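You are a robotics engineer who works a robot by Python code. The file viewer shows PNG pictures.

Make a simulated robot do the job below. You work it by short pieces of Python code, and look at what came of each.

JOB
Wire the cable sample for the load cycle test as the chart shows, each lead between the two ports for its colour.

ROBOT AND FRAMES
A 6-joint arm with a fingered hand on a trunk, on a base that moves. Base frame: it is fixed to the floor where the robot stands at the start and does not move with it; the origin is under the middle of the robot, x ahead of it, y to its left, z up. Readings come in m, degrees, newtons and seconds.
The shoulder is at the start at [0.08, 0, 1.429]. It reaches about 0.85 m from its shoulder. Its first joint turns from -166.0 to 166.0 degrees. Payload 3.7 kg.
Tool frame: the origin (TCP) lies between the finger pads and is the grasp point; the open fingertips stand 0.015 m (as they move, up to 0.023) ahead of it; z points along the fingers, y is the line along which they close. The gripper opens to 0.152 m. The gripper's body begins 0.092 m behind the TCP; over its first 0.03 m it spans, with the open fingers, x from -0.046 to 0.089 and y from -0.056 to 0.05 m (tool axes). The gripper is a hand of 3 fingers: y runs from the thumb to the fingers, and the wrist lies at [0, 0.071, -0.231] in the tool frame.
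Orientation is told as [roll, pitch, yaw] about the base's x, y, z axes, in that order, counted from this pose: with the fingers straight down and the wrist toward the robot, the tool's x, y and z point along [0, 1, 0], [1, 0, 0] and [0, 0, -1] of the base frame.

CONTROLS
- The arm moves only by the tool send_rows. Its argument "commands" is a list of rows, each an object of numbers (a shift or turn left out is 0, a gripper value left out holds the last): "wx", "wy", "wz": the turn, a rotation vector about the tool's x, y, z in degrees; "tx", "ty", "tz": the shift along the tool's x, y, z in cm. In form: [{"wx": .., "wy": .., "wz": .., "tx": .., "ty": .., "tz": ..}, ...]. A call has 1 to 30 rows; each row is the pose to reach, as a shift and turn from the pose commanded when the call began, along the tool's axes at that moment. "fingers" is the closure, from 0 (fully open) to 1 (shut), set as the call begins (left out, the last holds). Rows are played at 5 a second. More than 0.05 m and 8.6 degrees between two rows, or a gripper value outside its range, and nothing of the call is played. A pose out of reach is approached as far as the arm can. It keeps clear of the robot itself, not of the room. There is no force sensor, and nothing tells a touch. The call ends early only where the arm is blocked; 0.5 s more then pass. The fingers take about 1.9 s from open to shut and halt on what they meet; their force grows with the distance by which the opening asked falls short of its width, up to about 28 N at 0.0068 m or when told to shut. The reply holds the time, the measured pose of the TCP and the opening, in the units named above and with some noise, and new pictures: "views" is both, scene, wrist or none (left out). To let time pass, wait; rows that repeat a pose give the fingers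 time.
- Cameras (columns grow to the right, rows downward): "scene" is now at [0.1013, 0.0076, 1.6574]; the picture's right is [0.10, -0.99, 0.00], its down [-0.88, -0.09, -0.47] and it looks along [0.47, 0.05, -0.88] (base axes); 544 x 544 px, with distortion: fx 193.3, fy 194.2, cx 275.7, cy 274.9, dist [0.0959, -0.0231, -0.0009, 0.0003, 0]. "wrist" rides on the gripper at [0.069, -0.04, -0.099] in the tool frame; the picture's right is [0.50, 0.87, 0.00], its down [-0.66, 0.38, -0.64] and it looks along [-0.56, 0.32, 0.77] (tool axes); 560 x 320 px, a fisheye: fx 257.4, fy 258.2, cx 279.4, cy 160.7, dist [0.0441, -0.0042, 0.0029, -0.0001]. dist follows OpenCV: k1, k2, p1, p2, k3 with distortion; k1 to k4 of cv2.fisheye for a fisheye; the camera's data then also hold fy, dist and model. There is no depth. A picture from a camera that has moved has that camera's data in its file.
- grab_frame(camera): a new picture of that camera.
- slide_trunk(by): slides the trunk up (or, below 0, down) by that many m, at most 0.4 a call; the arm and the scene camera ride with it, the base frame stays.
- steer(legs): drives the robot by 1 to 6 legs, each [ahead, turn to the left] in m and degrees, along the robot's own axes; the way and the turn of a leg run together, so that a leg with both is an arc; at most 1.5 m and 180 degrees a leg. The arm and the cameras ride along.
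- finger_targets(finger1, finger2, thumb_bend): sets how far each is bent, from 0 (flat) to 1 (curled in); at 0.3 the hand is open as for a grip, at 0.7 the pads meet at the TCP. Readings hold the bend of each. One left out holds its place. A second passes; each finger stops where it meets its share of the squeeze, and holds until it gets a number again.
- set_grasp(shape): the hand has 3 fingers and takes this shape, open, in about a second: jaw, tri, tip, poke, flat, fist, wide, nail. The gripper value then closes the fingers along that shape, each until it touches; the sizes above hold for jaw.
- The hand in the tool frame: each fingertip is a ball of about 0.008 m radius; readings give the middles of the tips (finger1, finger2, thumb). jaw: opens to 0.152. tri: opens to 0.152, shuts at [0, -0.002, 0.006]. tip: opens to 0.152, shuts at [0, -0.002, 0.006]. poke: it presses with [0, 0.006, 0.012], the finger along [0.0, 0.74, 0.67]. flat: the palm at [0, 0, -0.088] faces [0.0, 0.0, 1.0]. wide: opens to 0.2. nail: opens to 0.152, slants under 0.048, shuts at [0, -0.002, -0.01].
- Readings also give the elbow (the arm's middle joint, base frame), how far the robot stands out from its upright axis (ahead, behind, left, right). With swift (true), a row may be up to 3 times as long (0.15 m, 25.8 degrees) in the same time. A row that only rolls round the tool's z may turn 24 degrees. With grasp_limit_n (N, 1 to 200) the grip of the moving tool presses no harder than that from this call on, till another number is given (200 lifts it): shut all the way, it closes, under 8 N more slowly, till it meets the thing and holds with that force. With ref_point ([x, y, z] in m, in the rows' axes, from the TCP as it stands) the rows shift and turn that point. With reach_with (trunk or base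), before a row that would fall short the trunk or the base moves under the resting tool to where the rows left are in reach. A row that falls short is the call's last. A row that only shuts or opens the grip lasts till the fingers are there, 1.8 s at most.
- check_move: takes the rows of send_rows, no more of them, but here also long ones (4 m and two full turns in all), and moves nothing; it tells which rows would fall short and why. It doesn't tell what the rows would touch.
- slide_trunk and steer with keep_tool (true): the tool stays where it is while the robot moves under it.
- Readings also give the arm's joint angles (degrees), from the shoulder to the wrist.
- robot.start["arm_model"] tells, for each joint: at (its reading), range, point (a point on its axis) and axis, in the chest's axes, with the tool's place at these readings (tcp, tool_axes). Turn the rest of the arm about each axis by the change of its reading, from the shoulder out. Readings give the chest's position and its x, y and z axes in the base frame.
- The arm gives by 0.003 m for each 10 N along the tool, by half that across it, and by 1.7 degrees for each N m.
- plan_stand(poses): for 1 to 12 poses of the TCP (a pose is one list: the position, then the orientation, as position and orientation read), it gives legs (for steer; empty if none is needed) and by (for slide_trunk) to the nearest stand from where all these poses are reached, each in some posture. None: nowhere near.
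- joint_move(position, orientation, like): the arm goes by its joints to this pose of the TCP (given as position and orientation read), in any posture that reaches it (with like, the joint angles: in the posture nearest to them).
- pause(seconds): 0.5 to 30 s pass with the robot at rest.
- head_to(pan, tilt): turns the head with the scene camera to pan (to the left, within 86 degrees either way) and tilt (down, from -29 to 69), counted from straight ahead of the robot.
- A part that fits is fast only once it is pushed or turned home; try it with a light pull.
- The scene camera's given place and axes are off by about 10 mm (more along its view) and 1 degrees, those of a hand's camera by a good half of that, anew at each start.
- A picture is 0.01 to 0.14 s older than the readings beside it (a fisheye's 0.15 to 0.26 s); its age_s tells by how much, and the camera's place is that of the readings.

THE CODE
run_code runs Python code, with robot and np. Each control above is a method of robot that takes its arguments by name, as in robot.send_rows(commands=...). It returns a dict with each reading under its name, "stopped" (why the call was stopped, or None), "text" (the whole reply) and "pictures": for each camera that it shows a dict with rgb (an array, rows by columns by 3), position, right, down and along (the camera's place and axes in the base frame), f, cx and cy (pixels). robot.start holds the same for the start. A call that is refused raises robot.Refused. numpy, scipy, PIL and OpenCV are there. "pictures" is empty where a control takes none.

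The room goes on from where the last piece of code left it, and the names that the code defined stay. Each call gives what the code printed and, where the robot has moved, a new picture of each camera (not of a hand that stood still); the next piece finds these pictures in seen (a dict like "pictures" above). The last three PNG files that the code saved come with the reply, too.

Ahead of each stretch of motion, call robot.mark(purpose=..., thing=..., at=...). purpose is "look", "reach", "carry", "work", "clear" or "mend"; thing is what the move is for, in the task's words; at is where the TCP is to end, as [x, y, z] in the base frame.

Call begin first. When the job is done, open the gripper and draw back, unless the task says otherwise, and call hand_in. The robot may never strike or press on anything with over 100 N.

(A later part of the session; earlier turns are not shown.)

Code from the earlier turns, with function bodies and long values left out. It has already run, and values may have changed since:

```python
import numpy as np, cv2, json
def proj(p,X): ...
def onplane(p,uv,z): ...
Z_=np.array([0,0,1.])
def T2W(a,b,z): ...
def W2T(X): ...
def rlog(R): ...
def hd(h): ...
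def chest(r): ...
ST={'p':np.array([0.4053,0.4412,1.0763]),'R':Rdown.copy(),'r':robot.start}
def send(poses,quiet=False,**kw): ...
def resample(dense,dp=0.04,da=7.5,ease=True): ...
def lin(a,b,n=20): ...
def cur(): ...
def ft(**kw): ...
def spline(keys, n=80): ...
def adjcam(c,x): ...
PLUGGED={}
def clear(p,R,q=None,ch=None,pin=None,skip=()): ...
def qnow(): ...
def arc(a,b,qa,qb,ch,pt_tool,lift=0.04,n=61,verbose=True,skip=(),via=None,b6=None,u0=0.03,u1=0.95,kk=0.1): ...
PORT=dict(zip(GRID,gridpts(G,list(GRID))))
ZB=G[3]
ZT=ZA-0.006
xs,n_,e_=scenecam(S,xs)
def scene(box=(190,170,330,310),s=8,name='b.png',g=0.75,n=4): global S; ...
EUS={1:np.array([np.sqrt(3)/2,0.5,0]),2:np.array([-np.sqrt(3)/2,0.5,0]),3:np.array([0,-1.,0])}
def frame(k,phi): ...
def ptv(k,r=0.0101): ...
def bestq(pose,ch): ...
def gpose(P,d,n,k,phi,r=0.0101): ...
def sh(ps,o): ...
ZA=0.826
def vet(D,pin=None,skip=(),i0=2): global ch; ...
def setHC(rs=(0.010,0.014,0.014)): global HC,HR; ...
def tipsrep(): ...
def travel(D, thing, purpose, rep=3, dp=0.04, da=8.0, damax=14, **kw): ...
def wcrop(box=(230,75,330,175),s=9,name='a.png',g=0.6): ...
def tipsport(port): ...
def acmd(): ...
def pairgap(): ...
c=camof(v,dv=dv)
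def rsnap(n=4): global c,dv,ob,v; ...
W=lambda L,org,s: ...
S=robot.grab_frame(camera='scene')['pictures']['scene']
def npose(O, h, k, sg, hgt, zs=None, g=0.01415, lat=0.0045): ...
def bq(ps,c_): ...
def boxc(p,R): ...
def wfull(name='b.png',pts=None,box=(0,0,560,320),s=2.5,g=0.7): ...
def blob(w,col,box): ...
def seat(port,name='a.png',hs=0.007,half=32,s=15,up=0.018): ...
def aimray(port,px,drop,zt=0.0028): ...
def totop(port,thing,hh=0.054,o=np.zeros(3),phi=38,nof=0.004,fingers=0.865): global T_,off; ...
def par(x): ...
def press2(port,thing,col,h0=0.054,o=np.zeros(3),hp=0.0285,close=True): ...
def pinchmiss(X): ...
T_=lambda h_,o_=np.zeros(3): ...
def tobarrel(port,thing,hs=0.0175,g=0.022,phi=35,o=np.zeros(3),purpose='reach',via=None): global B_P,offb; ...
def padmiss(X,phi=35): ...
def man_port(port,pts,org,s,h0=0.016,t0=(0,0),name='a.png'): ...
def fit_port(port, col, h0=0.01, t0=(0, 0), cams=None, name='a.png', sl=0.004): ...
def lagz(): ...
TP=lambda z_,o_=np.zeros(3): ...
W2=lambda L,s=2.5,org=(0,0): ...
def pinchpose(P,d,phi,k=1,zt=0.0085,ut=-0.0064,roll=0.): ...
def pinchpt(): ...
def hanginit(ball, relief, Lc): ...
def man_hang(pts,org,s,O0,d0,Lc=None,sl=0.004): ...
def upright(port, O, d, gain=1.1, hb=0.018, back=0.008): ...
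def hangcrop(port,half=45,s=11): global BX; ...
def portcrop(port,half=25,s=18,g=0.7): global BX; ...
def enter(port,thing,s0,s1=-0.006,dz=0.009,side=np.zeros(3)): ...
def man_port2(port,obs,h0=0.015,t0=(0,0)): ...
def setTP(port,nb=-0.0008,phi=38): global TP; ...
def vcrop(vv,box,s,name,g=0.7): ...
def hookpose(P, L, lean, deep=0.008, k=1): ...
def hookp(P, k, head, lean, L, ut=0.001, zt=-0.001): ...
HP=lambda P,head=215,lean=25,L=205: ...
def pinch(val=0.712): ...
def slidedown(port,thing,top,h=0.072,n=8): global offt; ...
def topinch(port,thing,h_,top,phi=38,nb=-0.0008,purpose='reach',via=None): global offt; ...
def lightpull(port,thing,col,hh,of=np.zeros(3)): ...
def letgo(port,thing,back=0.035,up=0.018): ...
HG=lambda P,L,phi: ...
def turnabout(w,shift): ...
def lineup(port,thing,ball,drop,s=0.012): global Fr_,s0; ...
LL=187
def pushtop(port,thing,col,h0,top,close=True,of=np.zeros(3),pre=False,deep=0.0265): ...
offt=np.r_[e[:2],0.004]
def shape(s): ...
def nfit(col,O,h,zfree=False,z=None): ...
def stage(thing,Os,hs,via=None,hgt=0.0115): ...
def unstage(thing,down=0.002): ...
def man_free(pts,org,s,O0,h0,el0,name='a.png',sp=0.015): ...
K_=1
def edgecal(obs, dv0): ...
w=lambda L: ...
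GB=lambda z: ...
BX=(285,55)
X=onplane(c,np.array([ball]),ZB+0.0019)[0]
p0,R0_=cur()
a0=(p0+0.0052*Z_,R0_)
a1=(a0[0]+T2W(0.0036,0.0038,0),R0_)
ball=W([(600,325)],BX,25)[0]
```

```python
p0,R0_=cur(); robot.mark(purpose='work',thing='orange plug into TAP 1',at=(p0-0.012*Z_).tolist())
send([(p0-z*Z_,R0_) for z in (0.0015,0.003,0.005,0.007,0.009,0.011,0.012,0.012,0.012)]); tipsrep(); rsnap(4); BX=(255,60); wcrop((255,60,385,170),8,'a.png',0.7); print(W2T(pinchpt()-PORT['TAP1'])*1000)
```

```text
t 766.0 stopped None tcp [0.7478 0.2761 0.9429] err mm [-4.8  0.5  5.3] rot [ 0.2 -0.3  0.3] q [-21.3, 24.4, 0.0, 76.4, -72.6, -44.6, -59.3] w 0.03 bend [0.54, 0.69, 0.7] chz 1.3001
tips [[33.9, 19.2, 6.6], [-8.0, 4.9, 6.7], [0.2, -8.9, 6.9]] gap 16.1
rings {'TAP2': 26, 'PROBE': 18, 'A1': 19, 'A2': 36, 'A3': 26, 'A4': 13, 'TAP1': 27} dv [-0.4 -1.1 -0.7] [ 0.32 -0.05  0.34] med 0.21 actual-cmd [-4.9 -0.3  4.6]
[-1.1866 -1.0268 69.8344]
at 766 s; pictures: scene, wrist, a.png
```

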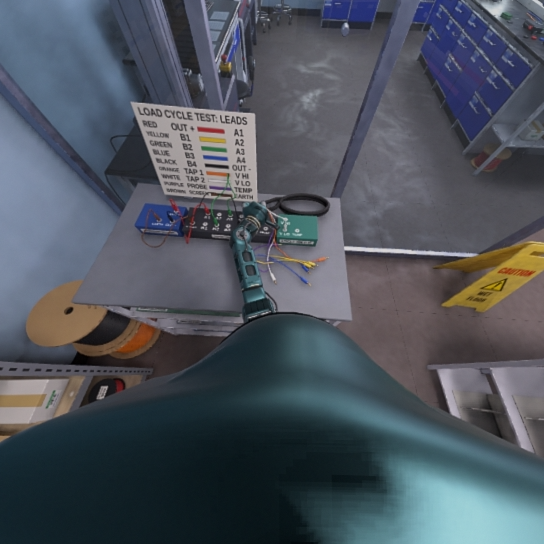

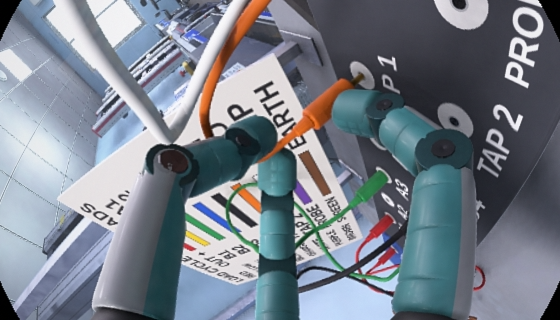

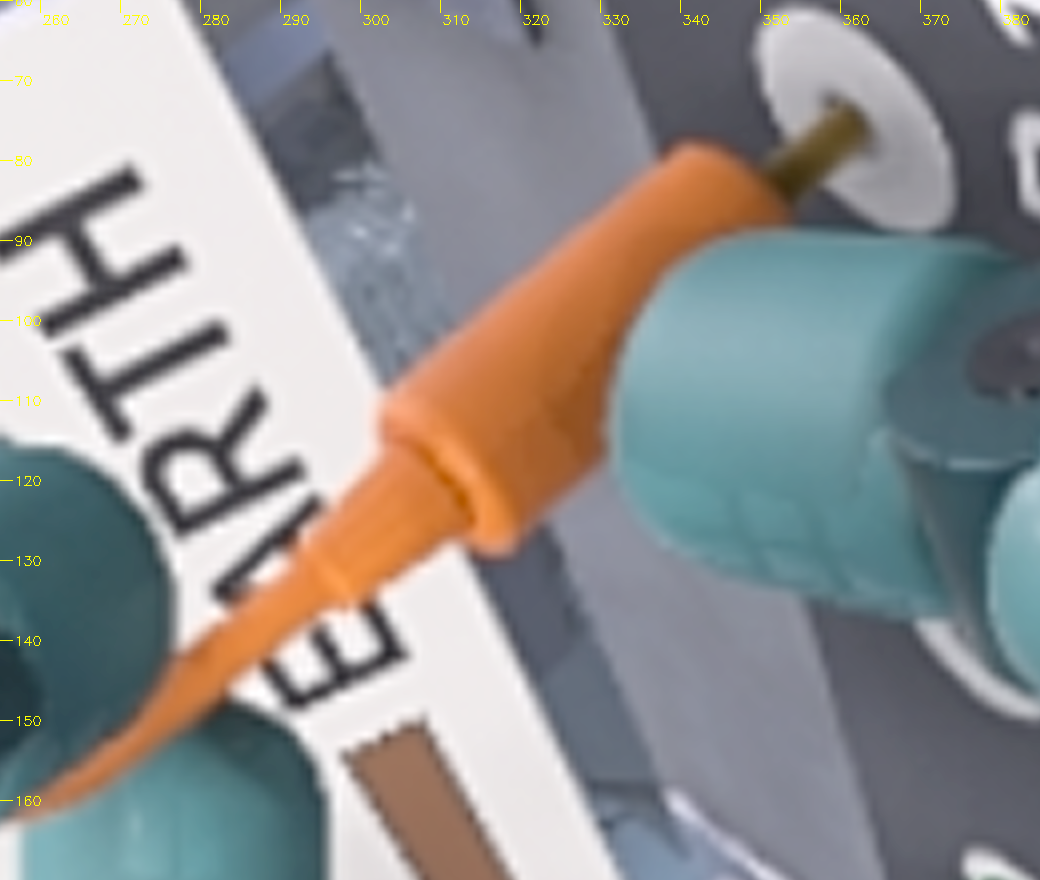

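```python
p0,R0_=cur(); robot.mark(purpose='work',thing='press orange plug in TAP 1 home',at=(p0-0.012*Z_).tolist())
send([(p0-z*Z_+0.08*z*hd(20),R0_) for z in (0.002,0.004,0.006,0.008,0.010,0.012,0.012,0.012)]); tipsrep(); rsnap(4); BX=(255,60); wcrop((255,60,385,170),8,'a.png',0.7); print(W2T(pinchpt()-PORT['TAP1'])*1000)
```

```text
t 767.7 stopped None tcp [0.7506 0.2767 0.9305] err mm [-2.9  0.8  4.9] rot [ 0.1 -0.3  0.2] q [-21.2, 24.6, 0.0, 73.3, -75.4, -43.9, -55.4] w 0.0296 bend [0.54, 0.69, 0.7] chz 1.2984
tips [[33.9, 19.2, 6.6], [-8.0, 4.9, 6.7], [0.2, -8.9, 6.9]] gap 16.1
rings {'TAP2': 6, 'PROBE': 20, 'A1': 18, 'A2': 36, 'A3': 27, 'A4': 36, 'TAP1': 16} dv [-0.9 -0.6 -0.2] [0.23 0.02 0.38] med 0.18 actual-cmd [-4.2 -0.4  5.2]
[ 0.4584 -0.8668 58.4304]
at 768 s; pictures: scene, wrist, a.png
```

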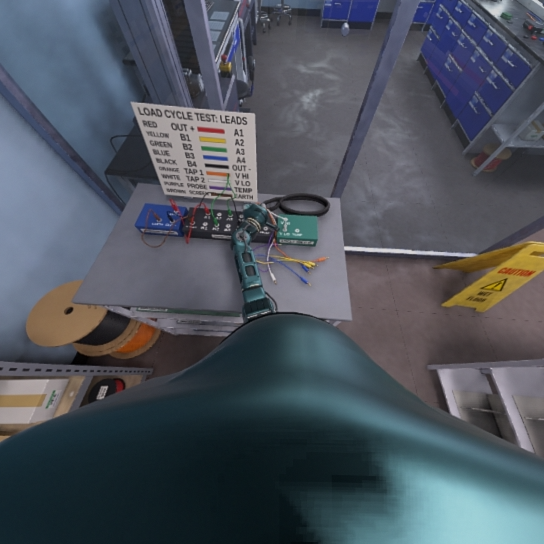

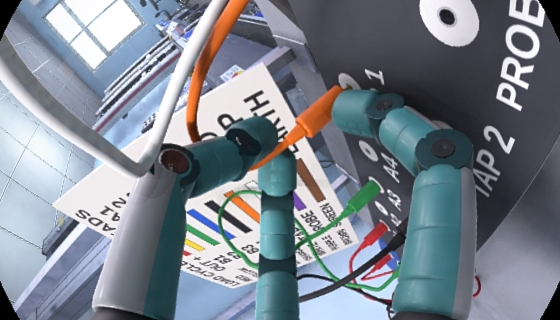

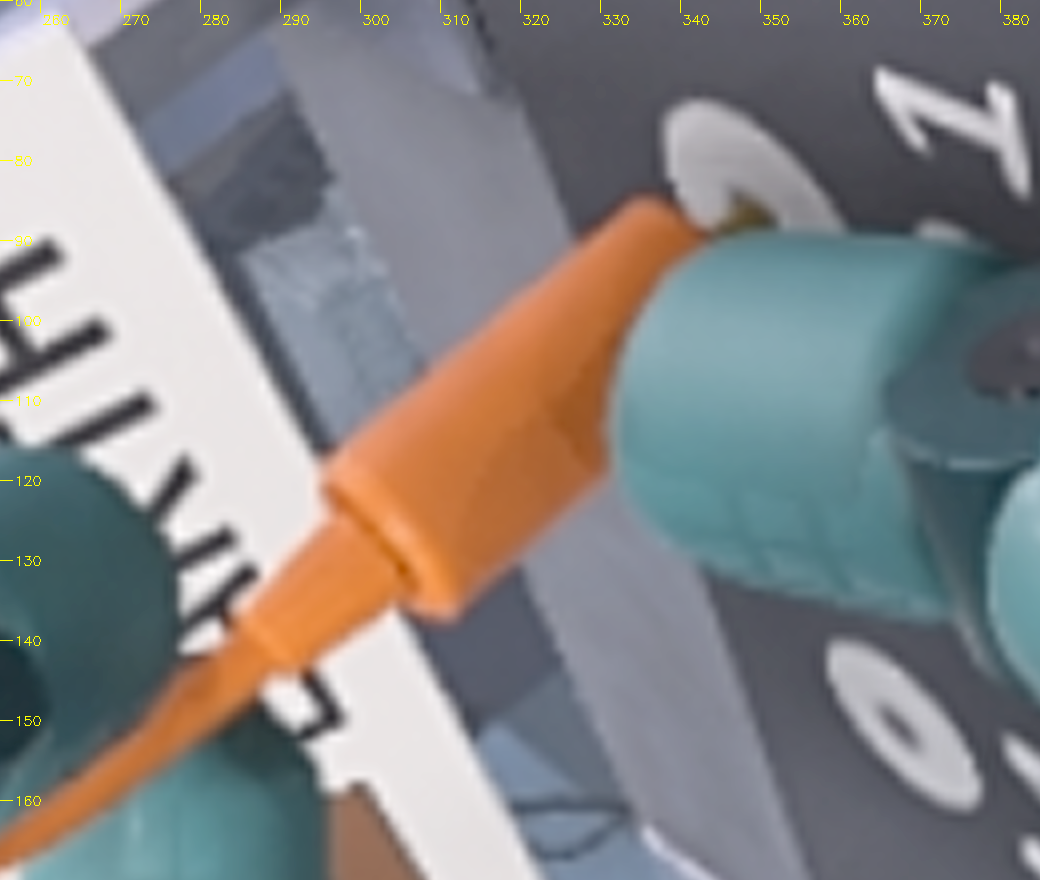

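```python
import inspect
rsnap(4); wfull('b.png'); wcrop((240,90,360,210),8,'a.png',0.7); tipsport('TAP1'); print(cur()[0], ST['r']['position'], LL, K_, offt)
```

```text
rings {'TAP2': 6, 'PROBE': 20, 'A1': 18, 'A2': 36, 'A3': 27, 'A4': 36, 'TAP1': 16} dv [-0.9 -0.6 -0.2] [0.23 0.02 0.38] med 0.18 actual-cmd [-4.2 -0.4  5.1]
tip centres rel port [[-21.6, -5.7, 20.1], [-3.7, 6.7, 58.6], [-0.3, -9.0, 58.3]] pair mid [-2.  -1.2 58.4]
[ 0.7948 -0.1102  0.9256] [0.7926, -0.1081, 0.9305] 187 1 [-0.0017  0.0006  0.004 ]
at 768 s; pictures: b.png, a.png
```

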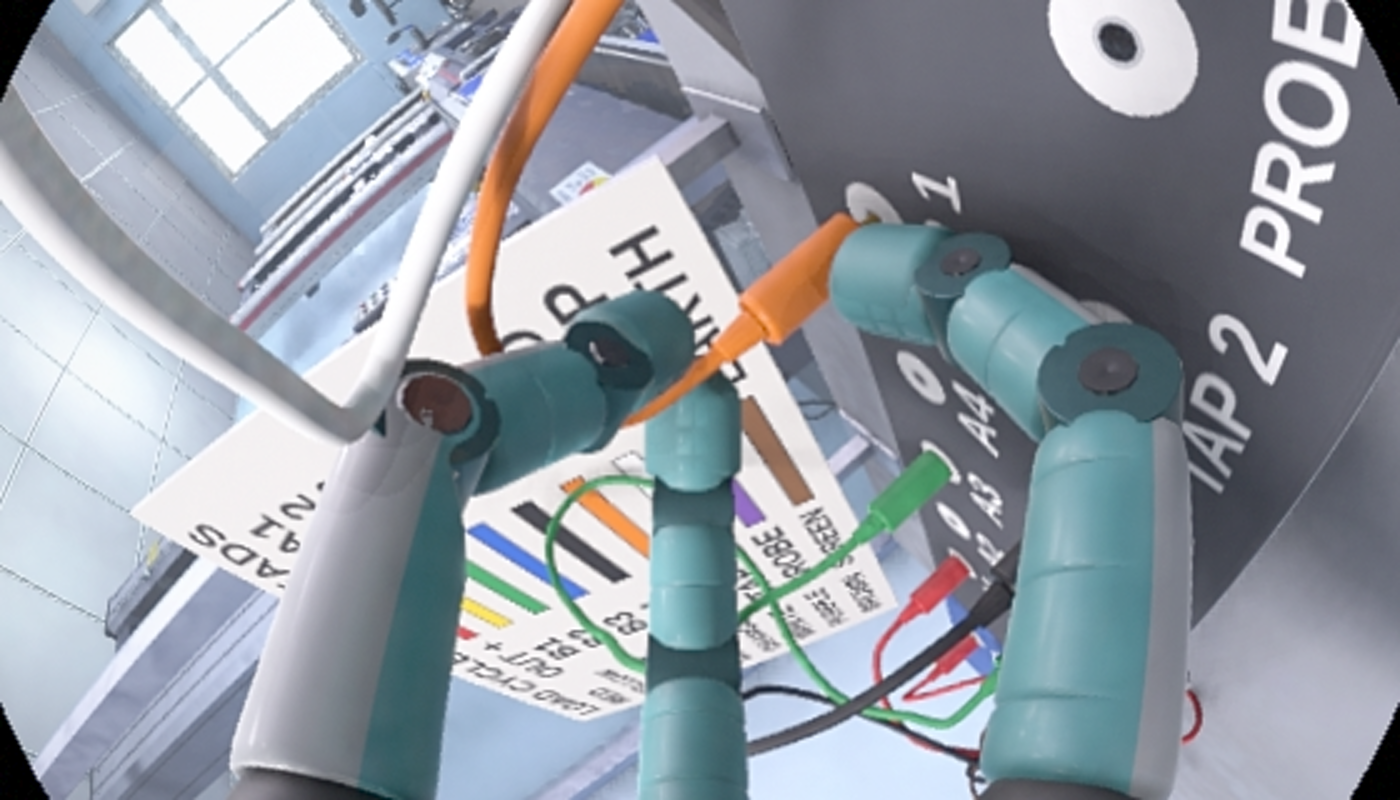

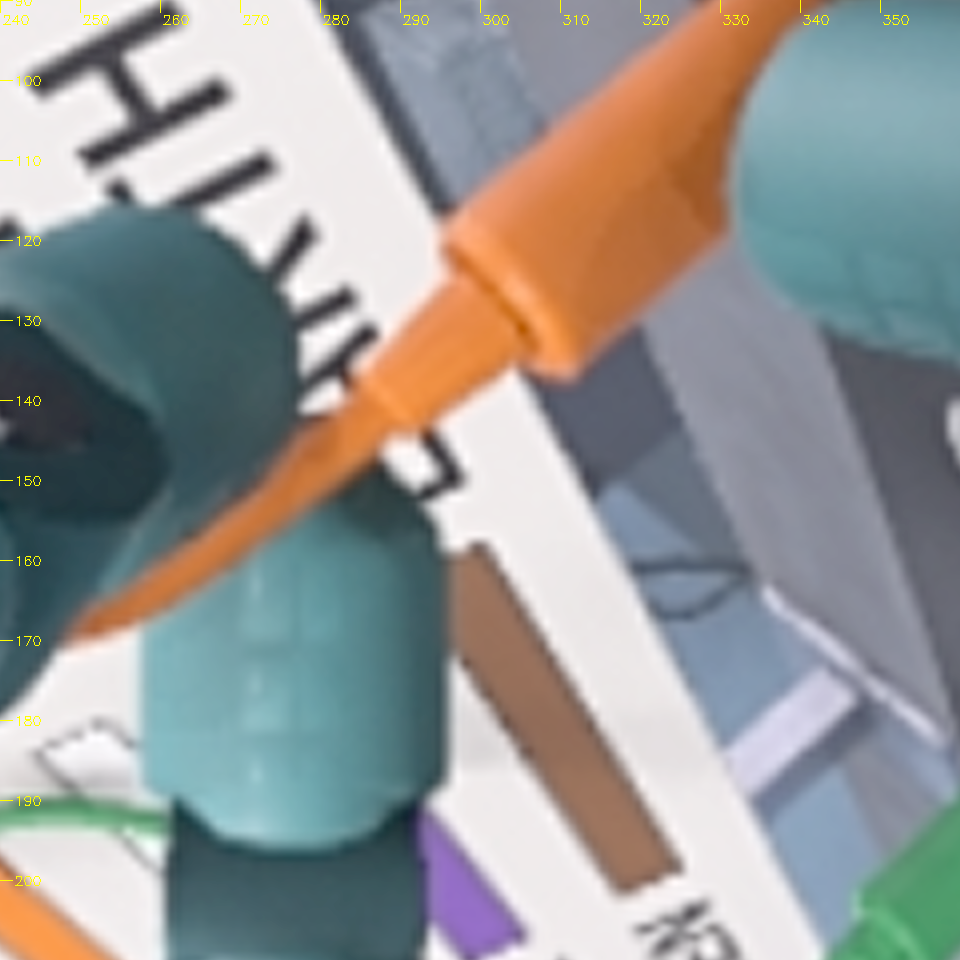

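```python
LL=193
offt=acmd(); offt[2]=0.004; offt[:2]*=0.7; setTP('TAP1',-0.0008,38)
tg=TP(0.0495); setHC((0.039,0.018,0.018)); D=lin(cur(),tg,20); print(vet(D,i0=0))
setHC((0.018,0.018,0.018)); print(vet(lin(tg,TP(0.034),5),i0=0))
print(W2T(tg[0]),W2T(cur()[0]),np.degrees(np.linalg.norm(rlog(tg[1]@cur()[1].T))))
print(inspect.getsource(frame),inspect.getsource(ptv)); print(ST['r']['text'])
```

```text
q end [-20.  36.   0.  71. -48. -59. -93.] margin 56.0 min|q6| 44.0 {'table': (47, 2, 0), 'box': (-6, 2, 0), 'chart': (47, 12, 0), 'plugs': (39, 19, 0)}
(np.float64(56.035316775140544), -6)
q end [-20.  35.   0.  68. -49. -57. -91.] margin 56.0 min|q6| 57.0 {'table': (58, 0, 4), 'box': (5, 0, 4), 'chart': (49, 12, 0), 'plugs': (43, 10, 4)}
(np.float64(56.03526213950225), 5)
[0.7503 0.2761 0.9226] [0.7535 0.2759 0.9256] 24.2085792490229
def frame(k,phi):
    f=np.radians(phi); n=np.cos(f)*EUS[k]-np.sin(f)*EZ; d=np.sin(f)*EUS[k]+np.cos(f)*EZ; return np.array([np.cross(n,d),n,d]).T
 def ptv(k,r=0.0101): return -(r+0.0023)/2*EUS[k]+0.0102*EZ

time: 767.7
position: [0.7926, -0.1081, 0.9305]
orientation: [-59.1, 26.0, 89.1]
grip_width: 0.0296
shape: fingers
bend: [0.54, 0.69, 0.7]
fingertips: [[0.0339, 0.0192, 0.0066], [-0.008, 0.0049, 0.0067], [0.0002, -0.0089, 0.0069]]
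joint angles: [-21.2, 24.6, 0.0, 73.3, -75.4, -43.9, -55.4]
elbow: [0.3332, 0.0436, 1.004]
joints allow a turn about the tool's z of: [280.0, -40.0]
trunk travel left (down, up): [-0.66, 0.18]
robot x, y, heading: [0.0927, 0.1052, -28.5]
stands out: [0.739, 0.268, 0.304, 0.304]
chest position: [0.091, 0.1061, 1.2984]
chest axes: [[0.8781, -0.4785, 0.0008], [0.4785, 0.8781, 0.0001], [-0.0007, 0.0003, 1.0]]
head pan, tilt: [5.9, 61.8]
at 768 s; pictures: none, as the robot has not moved
```

```python
setHC((0.039,0.018,0.018))
mid=sh(gpose(PORT['TAP1']+0.056*Z_,-Z_,hd(LL),K_,48,0.0105),offt)
D=spline([cur(),mid,tg],21)
print([clear(p+offt,R)['box'] for p,R in D])
```

```text
[(-2, 2), (-1, 2), (0, 2), (1, 2), (2, 2), (3, 2), (4, 2), (5, 2), (6, 2), (7, 2), (8, 2), (9, 2), (10, 2), (10, 2), (11, 2), (11, 2), (12, 2), (12, 2), (12, 2), (12, 0), (12, 0)]
at 768 s; pictures: none, as the robot has not moved
```

```python
robot.mark(purpose='reach',thing='top of the orange plug in TAP1',at=tg[0].tolist())
ft(finger2=0.655,thumb_bend=0.655)
send(resample(D,dp=0.012,da=5)+[tg]*2); rsnap(4)
e=acmd()-offt; print('offset error',(W2T(e)*1000).round(1)); tipsport('TAP1'); pinchmiss(PORT['TAP1']+0.0495*Z_); wcrop((240,70,360,190),8,'a.png',0.7); wfull('b.png')
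```

```text
t 769.0 stopped None tcp [0.7493 0.2764 0.9284] err mm [-4.2  0.6  2.8] rot [-0.  -0.1  0.3] q [-21.2, 24.6, 0.0, 73.1, -75.4, -43.9, -55.5] w 0.0366 bend [0.53, 0.65, 0.66] chz 1.3003
tips r,z [(0.0402, 0.0065), (0.0174, 0.0068), (0.0168, 0.0062)]
t 770.7 stopped None tcp [0.7471 0.2765 0.9256] err mm [-3.2  0.4  3. ] rot [ 0.3 -0.2  0.1] q [-20.2, 34.5, 0.0, 72.9, -47.4, -59.3, -93.8] w 0.0367 bend [0.53, 0.65, 0.66] chz 1.3003
rings {'SCREEN': 3, 'B2': 15, 'B3': 7, 'B4': 10, 'TAP2': 13, 'PROBE': 17, 'A1': 20, 'A2': 33, 'A3': 26, 'A4': 36, 'TAP1': 27} dv [ 0.5 -1.3  0.6] [ 0.22 -0.07  0.23] med 0.14 actual-cmd [-3.1 -0.1  2.8]
offset error [-0.2  0.2 -1.2]
tip centres rel port [[-39.8, -7.9, 21.0], [-4.9, 14.8, 52.4], [3.1, -14.1, 52.2]] pair mid [-0.9  0.3 52.3]
point from the pads (side,n,down) mm [ 0.3 -0.9 -1.1] px of pads [266.9 152.1] px of point [264.3 153.1]
at 776 s; pictures: scene, wrist, a.png, b.png
```

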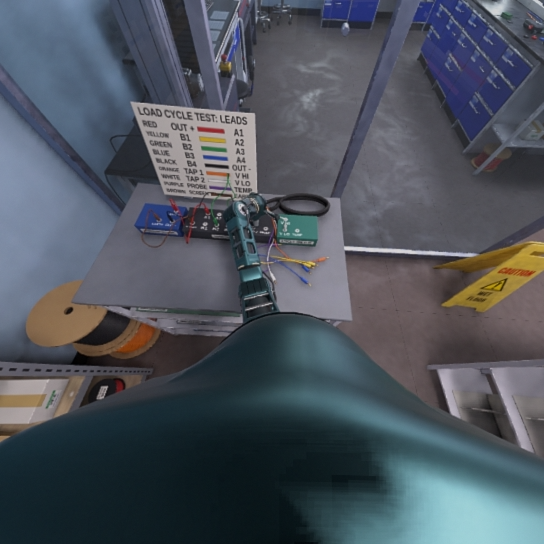

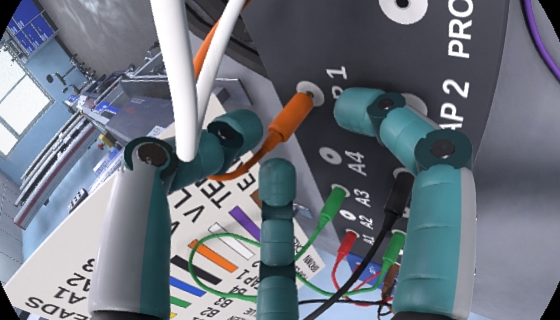

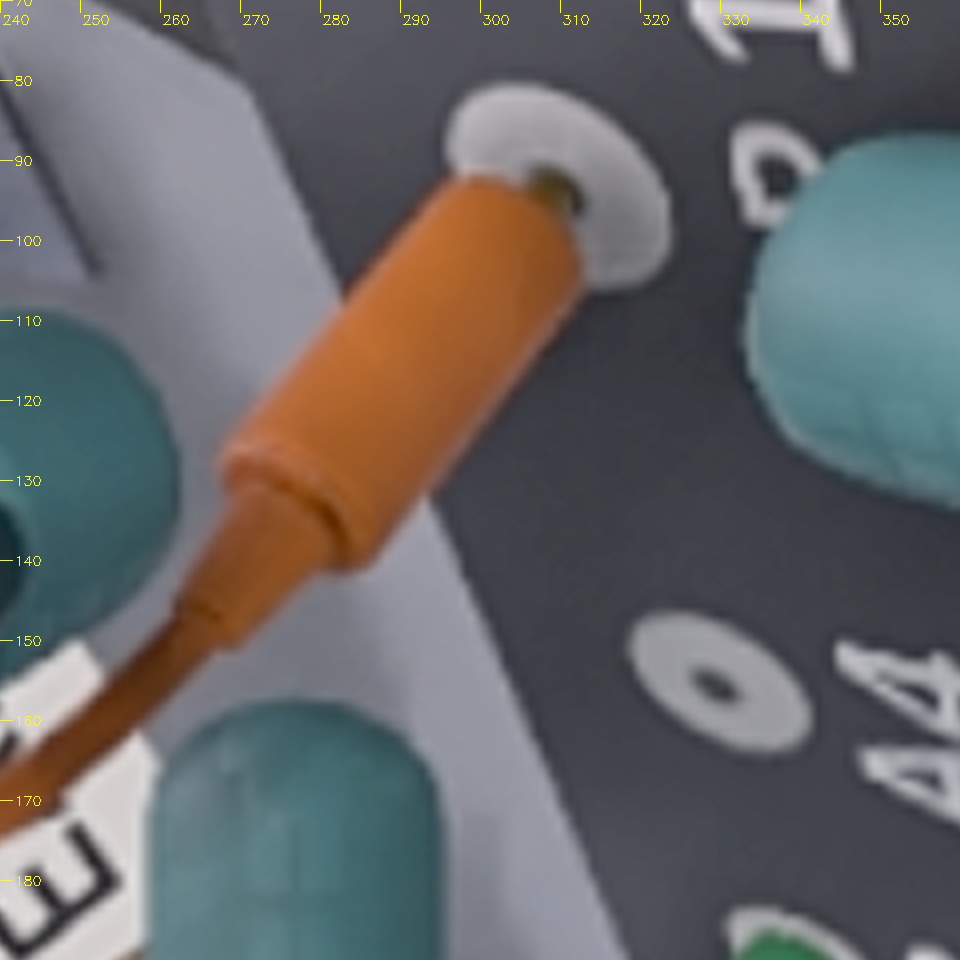

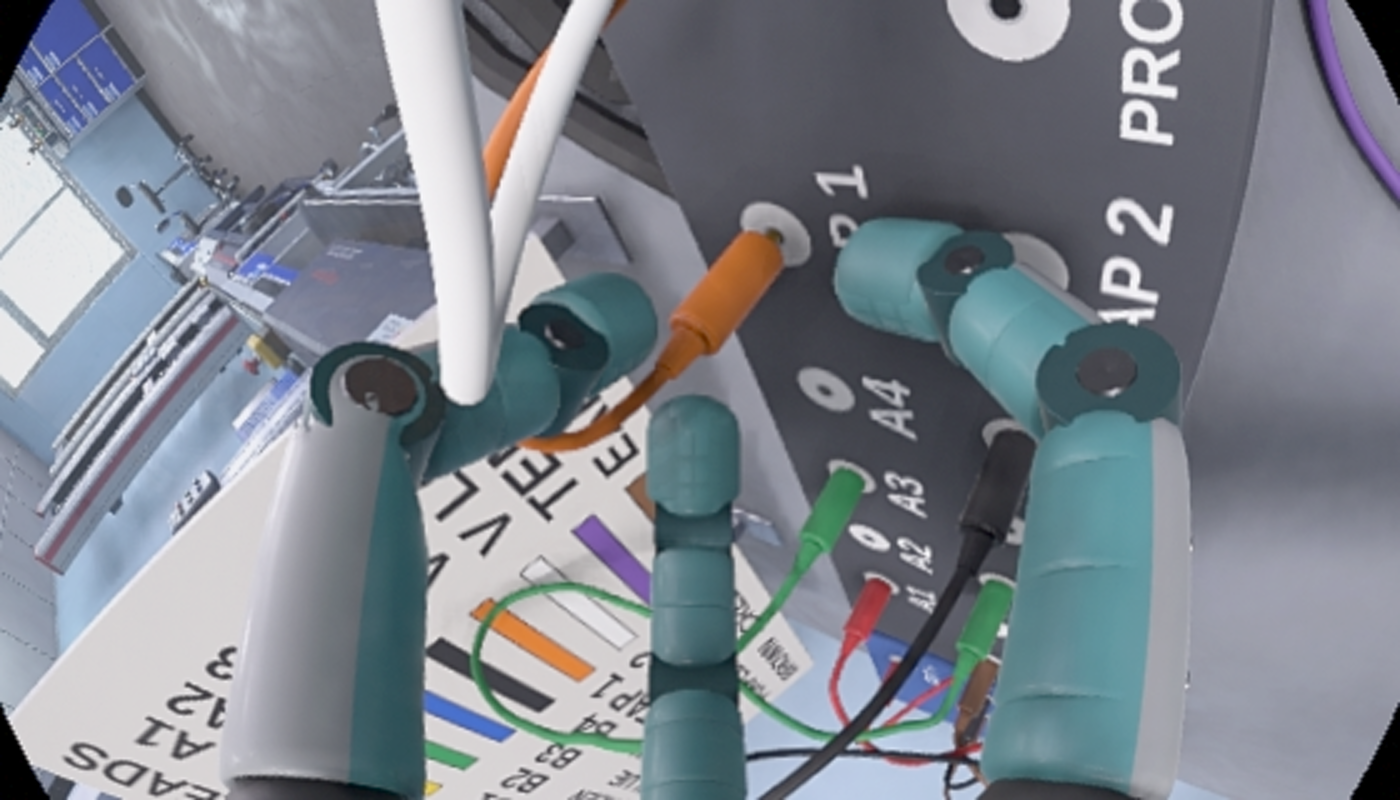

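```python
offt=acmd(); offt[2]=0.003; setTP('TAP1',-0.0008,38)
robot.mark(purpose='work',thing='press the orange plug home in TAP1',at=TP(0.030)[0].tolist())
ft(finger1=0.65,finger2=0.705,thumb_bend=0.705); tipsrep(); print(pairgap())
t_=np.array(ST['r']['fingertips']); rr=[np.hypot(*t_[j-1,:2]) for j in (2,3)]
if pairgap()>0.0155 and abs(rr[0]-rr[1])<0.006:
    print(pushtop('TAP1','the orange plug in TAP1','orange',0.0485,np.zeros(3),close=False))
else:
    rsnap(3); wcrop((240,70,360,190),8,'a.png',0.7)
print(PLUGGED)
```

```text
t 778.5 stopped None tcp [0.7472 0.2767 0.926 ] err mm [-3.1  0.6  3.4] rot [ 0.3 -0.4  0.2] q [-20.2, 34.5, 0.0, 72.9, -47.4, -59.3, -93.7] w 0.009 bend [0.65, 0.69, 0.69] chz 1.3003
tips r,z [(0.0185, 0.0066), (0.0107, 0.0068), (0.0086, 0.0066)]
tips [[16.1, 9.2, 6.6], [-9.3, 5.3, 6.8], [0.0, -8.6, 6.6]] gap 16.7
0.016725429740368405
t 780.5 stopped None tcp [0.7441 0.2756 0.9158] err mm [-5.5 -0.1  5.7] rot [ 0.3 -0.8  0.2] q [-20.2, 34.0, 0.0, 71.9, -48.3, -58.0, -92.2] w 0.0099 bend [0.65, 0.68, 0.7] chz 1.2989
tips [[16.1, 9.2, 6.6], [-9.6, 5.5, 7.7], [-0.2, -10.0, 7.4]] gap 18.1
lag 2.3
t 781.7 stopped None tcp [0.7431 0.2758 0.9116] err mm [-5.4  0.4 11. ] rot [ 0.6 -1.2  0.2] q [-20.2, 33.6, 0.0, 70.9, -49.2, -56.8, -90.5] w 0.0092 bend [0.65, 0.69, 0.69] chz 1.2999
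tips [[16.1, 9.2, 6.6], [-8.7, 5.8, 6.6], [0.1, -10.6, 6.4]] gap 18.6
lag 7.6
rings {'TAP2': 21, 'PROBE': 23, 'A1': 19, 'A2': 35, 'A3': 28, 'A4': 36, 'TAP1': 16} dv [ 1.2 -1.1  0.3] [ 0.26 -0.01  0.18] med 0.19 actual-cmd [-2.7  0.4 10.9]
tip centres rel port [[-23.3, -5.1, 21.7], [-8.0, 8.2, 36.4], [-3.4, -9.8, 36.9]] pair mid [-5.7 -0.8 36.6]
t 782.8 stopped None tcp [0.7447 0.2764 0.9135] err mm [-5.7  0.4 -0. ] rot [0.2 0.1 0.1] q [-20.2, 34.4, 0.0, 71.2, -48.0, -58.4, -92.6] w 0.0087 bend [0.65, 0.68, 0.7] chz 1.299
tips [[16.1, 9.2, 6.6], [-8.7, 5.8, 6.6], [0.7, -8.9, 5.6]] gap 17.5
rings {'TAP2': 30, 'PROBE': 23, 'A1': 18, 'A2': 33, 'A3': 27, 'A4': 36, 'TAP1': 17} dv [ 0.3 -0.3 -0.5] [ 0.19 -0.1   0.18] med 0.18 actual-cmd [-3.7 -0.6  1.5]
tip centres rel port [[-22.8, -5.7, 25.4], [-7.1, 7.7, 39.7], [-4.3, -9.5, 39.9]] pair mid [-5.7 -0.9 39.8]
rose by 2.4
True
{'OUT+': 'red', 'A1': 'red', 'SCREEN': 'brown', 'OUT-': 'black', 'EARTH': 'brown', 'A3': 'green', 'B2': 'green', 'B4': 'black', 'VLO': 'white', 'TAP1': 'orange'}
at 783 s; pictures: scene, wrist, b.png, a.png
```

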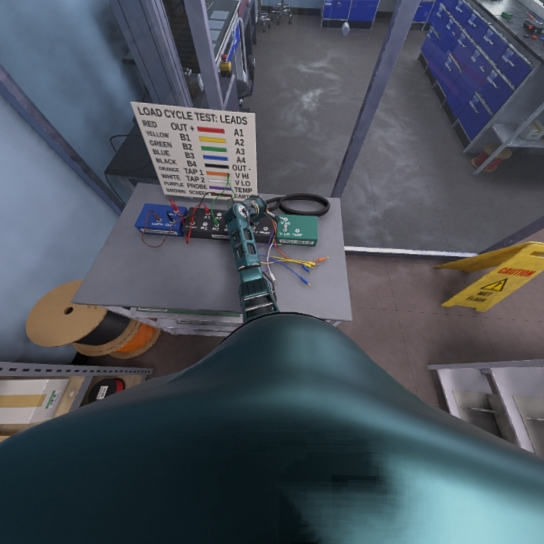

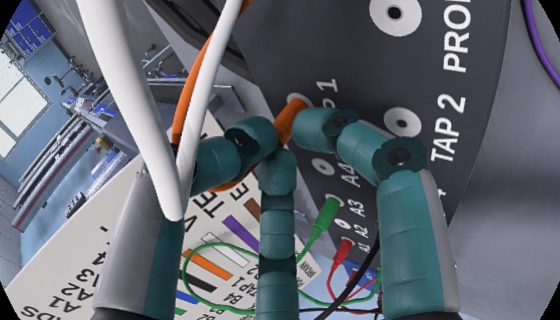

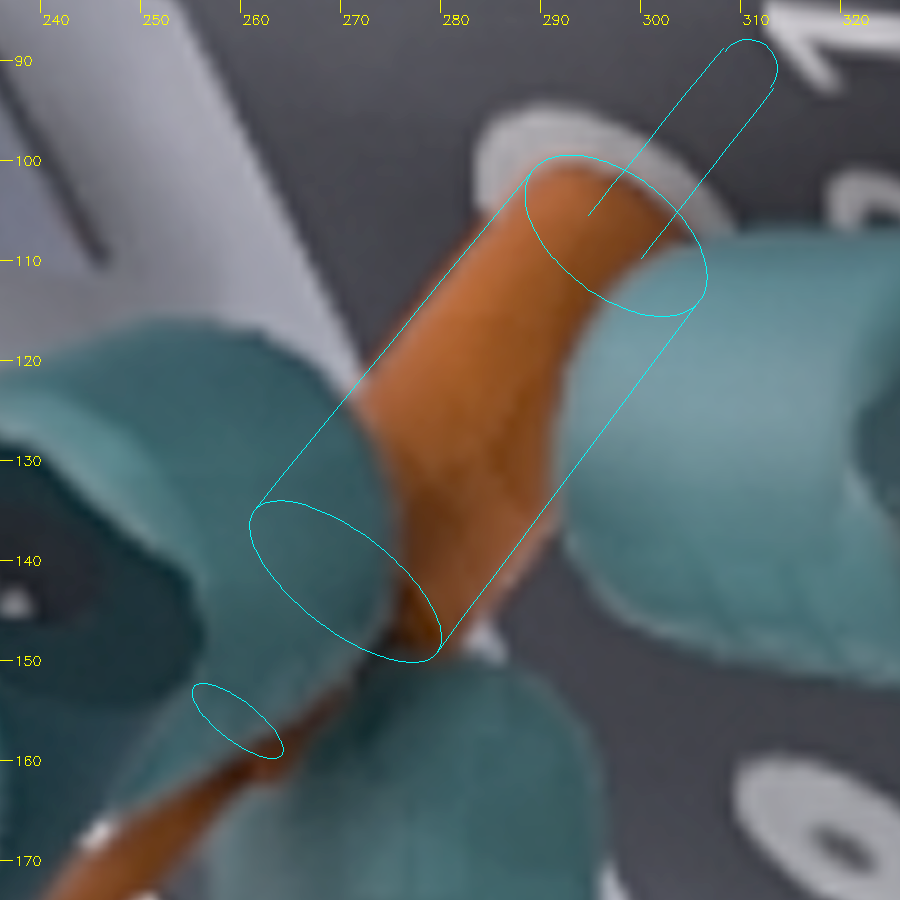

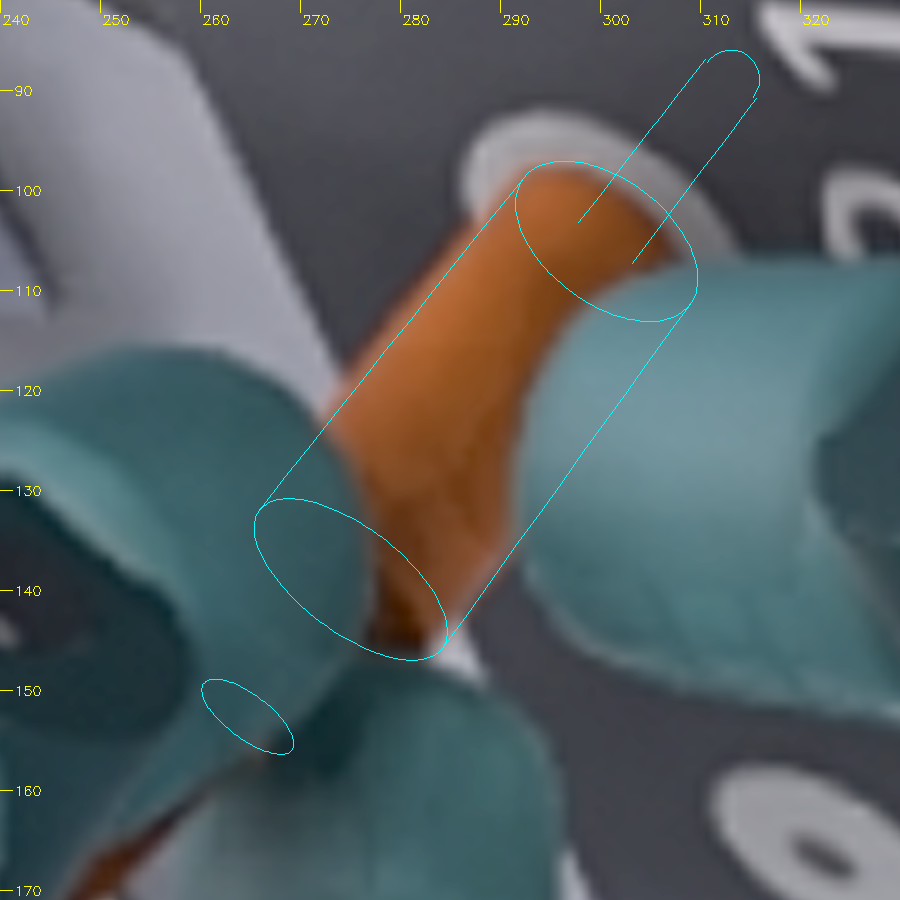

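```python
scene((240,190,345,300),10,'a.png',0.8,8); Sc=adjcam(S,xs)
```

```text
at 783 s; pictures: a.png
```

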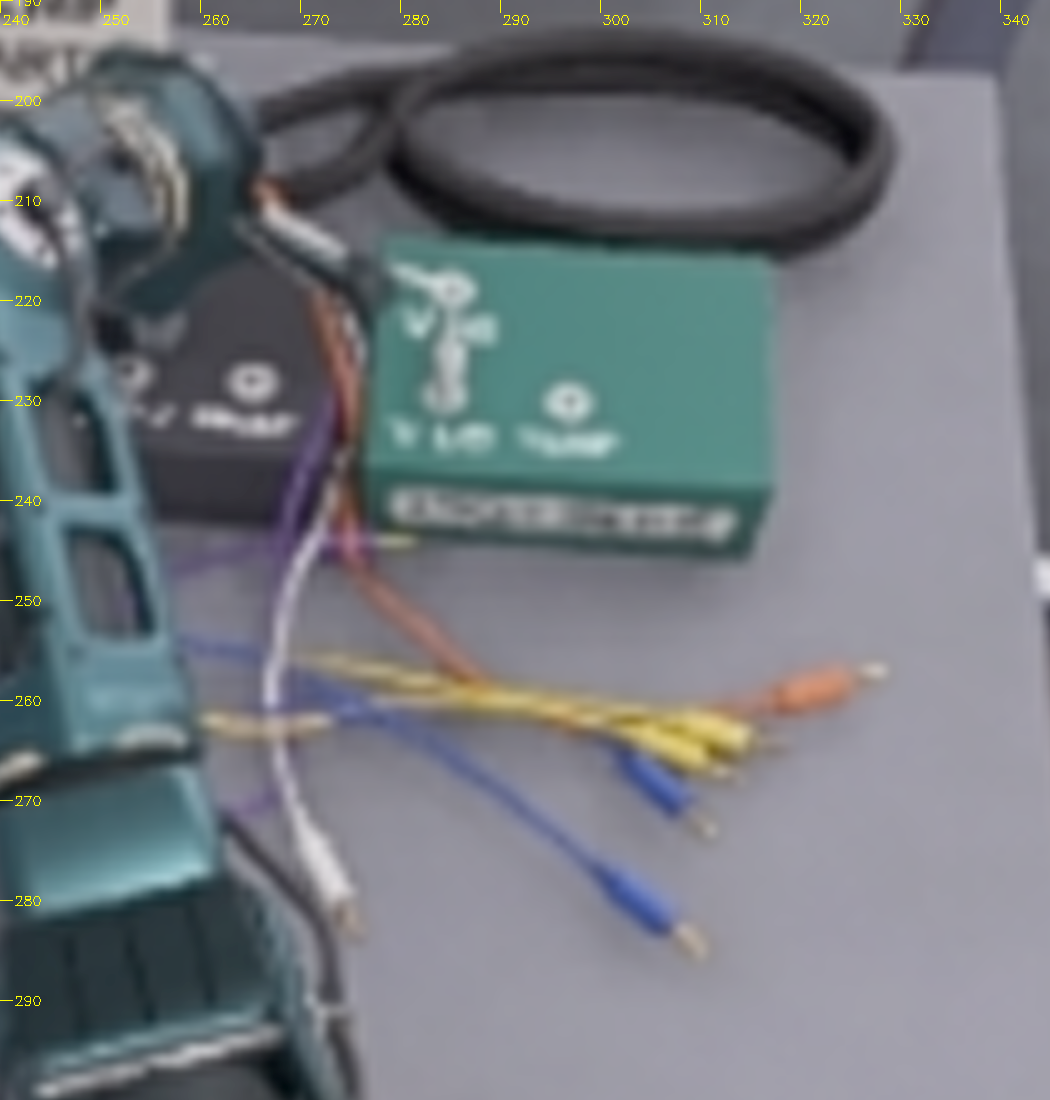

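```python
P_=onplane(Sc,np.array(W([(780,700),(855,678),(888,668),(750,735),(700,765),(690,800),(715,832),(670,925),(345,900)],(240,190),10)),ZT+0.006); print(W2T(P_).round(3))
O2=P_[1]; h2=np.degrees(np.arctan2(*(W2T(P_[2]-P_[0])[[1,0]]))); print(h2)
ch=chest(ST['r'])
for sg in (1,-1):
    ps=npose(O2,h2,3,sg,0.03); print(sg,'thumb dir',W2T(ps[1]@EUS[3]).round(2),bq(ps,ch), 'cam',W2T(ps[0]+ps[1]@np.array([0.069,-0.04,-0.099])).round(3))
    for hs in (-33,-60):
        ps=npose(T2W(0.705,0.025,ZB),hs,3,sg,0.0115,zs=ZB); print('  stage',hs,bq(ps,ch))
print(qnow())
```

```text
[[ 0.586 -0.018  0.826]
 [ 0.6   -0.051  0.826]
 [ 0.607 -0.065  0.826]
 [ 0.568 -0.005  0.826]
 [ 0.551  0.016  0.826]
 [ 0.533  0.02   0.826]
 [ 0.519  0.01   0.826]
 [ 0.474  0.028  0.826]
 [ 0.474  0.162  0.826]]
-66.37992828411602
1 thumb dir [0.92 0.4  0.  ] (34, [78, -81, 133]) cam [ 0.655 -0.087  0.939]
  stage -33 (32, [34, -80, 103])
  stage -60 (39, [53, -72, 133])
-1 thumb dir [-0.92 -0.4   0.  ] None cam [0.535 0.011 0.939]
  stage -33 None
  stage -60 None
[-20.2  34.4   0.   71.2 -48.  -58.4 -92.6]
at 783 s; pictures: none, as the robot has not moved
```

```python
for k,px in (('TEMP',(568,402)),('VHI',(452,288)),('PROBE',(253,381))):
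    u=np.array(W2([px],10,(240,190))); print(k,u.round(1),proj(Sc,PORT[k]).round(1),W2T(onplane(Sc,u,PORT[k][2])[0]-PORT[k]).round(4))
print(xs)
```

```text
TEMP [[296.4 229.8]] [[296.9 230. ]] [0.0012 0.0026 0.    ]
VHI [[284.8 218.4]] [[285.1 218.7]] [0.0019 0.0017 0.    ]
PROBE [[264.8 227.6]] [[265.2 227.9]] [0.0013 0.0017 0.    ]
[-0.003   0.0018  0.0157 -0.0105  0.0238 -0.0102]
at 783 s; pictures: none, as the robot has not moved
```

```python
p0,R0_=cur(); a0=(p0-0.002*Z_,R0_); a1=(p0+0.030*hd(LL-8)+0.02*Z_,R0_); a2=(p0+0.055*hd(LL-15)+0.085*Z_,R0_)
setHC((0.018,0.018,0.018)); D=spline([a0,a1,a2]); print(vet(D,skip=('TAP1',)))
robot.mark(purpose='clear',thing='the orange plug seated in TAP1',at=a2[0].tolist())
send([a0],quiet=True); send([a0,a0]+resample(D,dp=0.018,da=5)+[a2],fingers=0.865); rsnap(3); wfull('b.png'); scene((220,170,345,300),8,'a.png',0.8,6)
```

```text
q end [ -23.   31.    0.   96.  -43.  -76. -108.] margin 39.4 min|q6| 58.0 {'table': (63, 0, 2), 'box': (10, 0, 2), 'chart': (51, 12, 2), 'plugs': (39, 8, 19)}
(np.float64(39.39325778318404), 10)
t 785.9 stopped None tcp [0.6923 0.2782 1.0001] err mm [-3.1  0.3  1.6] rot [ 0.2 -0.1  0.2] q [-22.8, 31.0, 0.0, 97.4, -43.1, -76.0, -108.2] w 0.0198 bend [0.64, 0.64, 0.65] chz 1.2997
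rings {'SCREEN': 9, 'B1': 5, 'B4': 27, 'TAP2': 36, 'A1': 23, 'A2': 6, 'A4': 36, 'TAP1': 25} dv [ 2.6 -1.8 -3.3] [ 0.2  -0.02  0.12] med 0.13 actual-cmd [-2.6 -1.4  0.8]
at 786 s; pictures: scene, wrist, b.png, a.png
```

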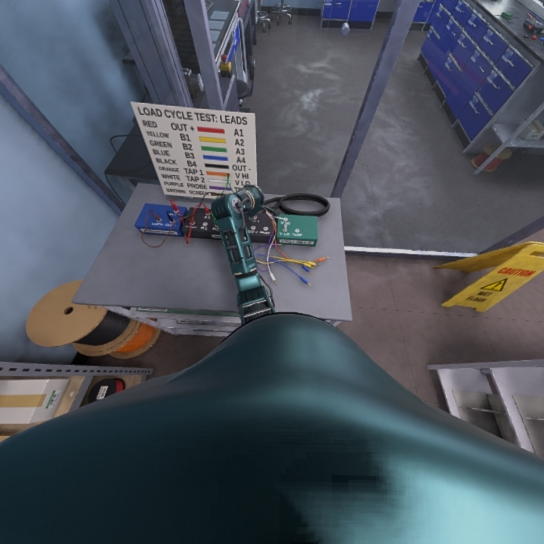

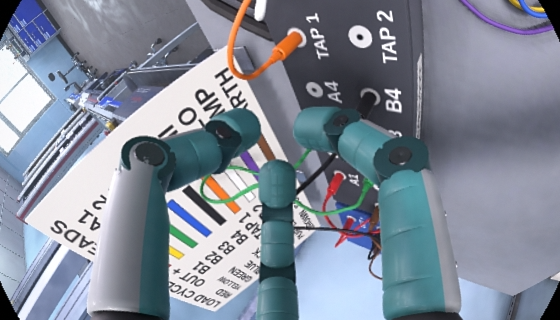

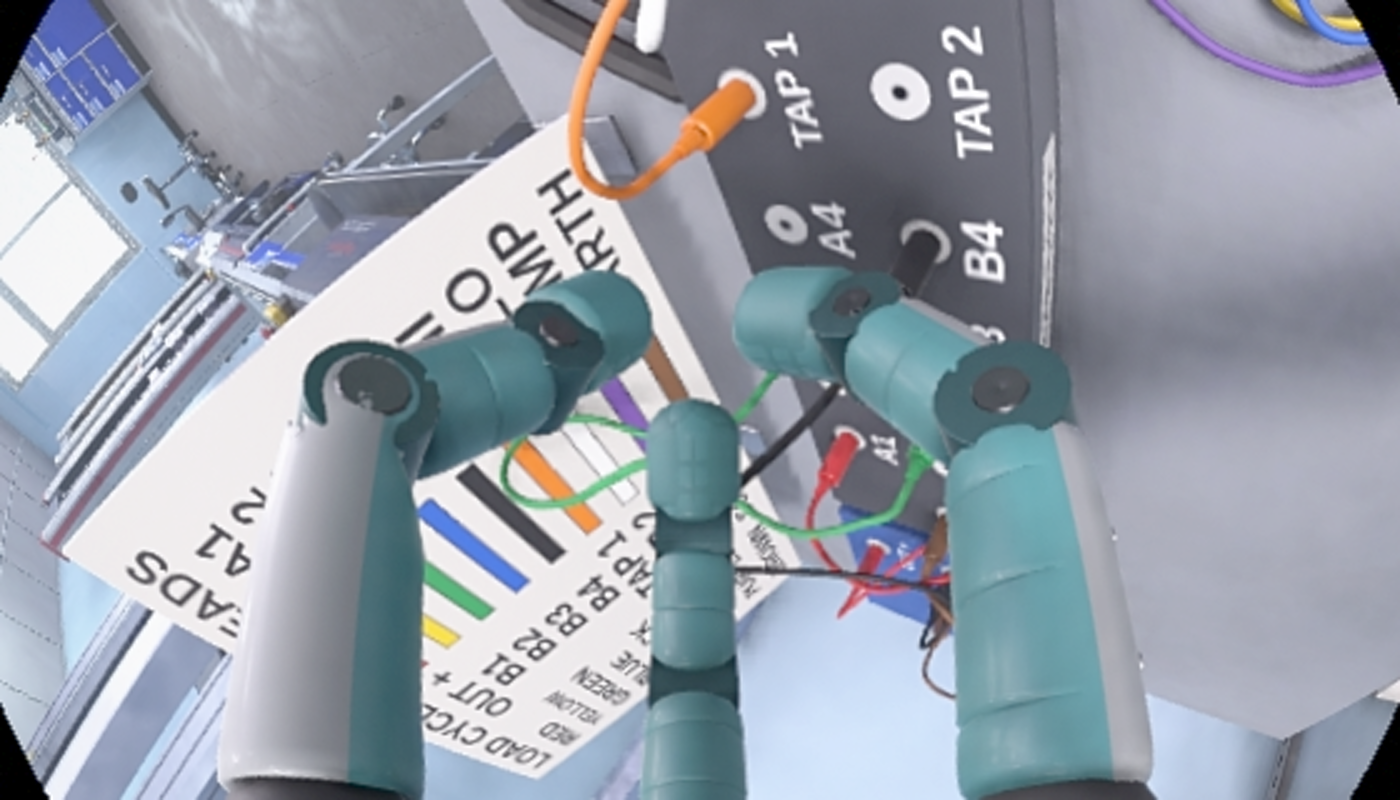

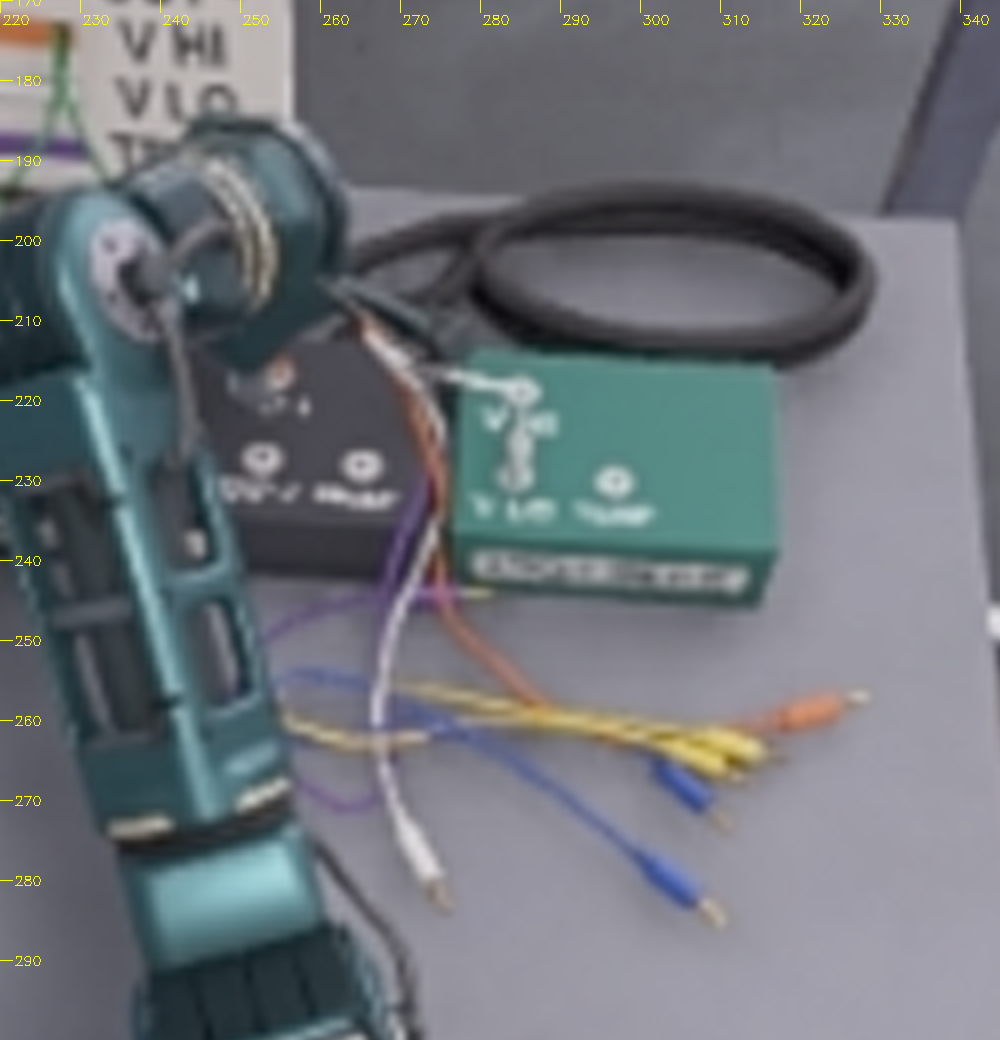

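```python
O2=T2W(0.600,-0.051,ZA); h2=-66.
ch=chest(ST['r']); tg=npose(O2,h2,3,1,0.095); qb,m_=bestq(tg,ch); print(qb.round(),m_)
setHC((0.018,0.018,0.018)); D=arc(cur(),tg,qnow(),qb,ch,np.zeros(3),lift=0.025,b6=0); m_,c_=vet(D)
print([W2T(p).round(3).tolist() for p,R in D[::10]])
cam=np.array([p+R@np.array([0.069,-0.04,-0.099]) for p,R in D]); print(W2T(cam)[::10].round(3))
```

```text
[ 26.  33.   0.  87.  30. -92. 138.] 23.313491672533132
q end [ 26.  33.   0.  87.  30. -92. 138.] margin 13 min|q6| 76.0 max dq 6.2 {'table': (67, 0, 60), 'box': (38, 14, 60), 'chart': (103, 14, 0), 'plugs': (72, 14, 22)}
q end [ 26.  33.   0.  87.  30. -92. 138.] margin 13.3 min|q6| 76.0 {'table': (67, 0, 60), 'box': (38, 14, 60), 'chart': (105, 12, 2), 'plugs': (72, 14, 22)}
[[0.695, 0.278, 0.999], [0.685, 0.245, 1.009], [0.666, 0.188, 1.012], [0.643, 0.119, 1.006], [0.62, 0.05, 0.987], [0.601, -0.008, 0.955], [0.59, -0.04, 0.905]]
[[ 0.621  0.19   1.052]
 [ 0.586  0.165  1.01 ]
 [ 0.549  0.188  0.961]
 [ 0.569  0.221  0.992]
 [ 0.632  0.151  1.063]
 [ 0.662  0.003  1.066]
 [ 0.655 -0.087  1.004]]
at 786 s; pictures: none, as the robot has not moved
```

```python
if travel(D,'the second orange plug','reach',rep=2):
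    shape('nail'); rsnap(4); wfull('b.png',[O2,O2-0.028*hd(h2)]); O2,h2=nfit('orange',O2,h2)
```

```text
t 794.6 stopped None tcp [ 0.5863 -0.0391  0.9066] err mm [-3.8  0.8  1.6] rot [ 0.3  0.  -0.1] q [25.7, 33.2, 0.0, 87.4, 29.8, -92.3, 138.7] w 0.0198 bend [0.64, 0.64, 0.65] chz 1.2997
t 795.5 stopped None tcp [ 0.5863 -0.0392  0.9068] err mm [-3.8  0.7  1.8] rot [ 0.2 -0.   0. ] q [25.7, 33.2, 0.0, 87.5, 29.8, -92.3, 138.6] w 0.1407 bend [0.31, 0.31, 0.33] chz 1.2997
rings {'TAP2': 36, 'PROBE': 25, 'VLO': 28, 'TEMP': 36} dv [ 5.8 -2.3  2.5] [-0.07 -0.    0.04] med 0.11 actual-cmd [ 2.7 -1.7  4.2]
[ 0.6005 -0.0468  0.826 ] -68.1 57 0.36
tip centres (g,side,height) [[-65.3, -43.5, 82.1], [78.3, -49.3, 82.1], [10.9, 78.0, 83.2]] tool tilt [-0.1  0.1]
at 796 s; pictures: scene, wrist, b.png, a.png
```

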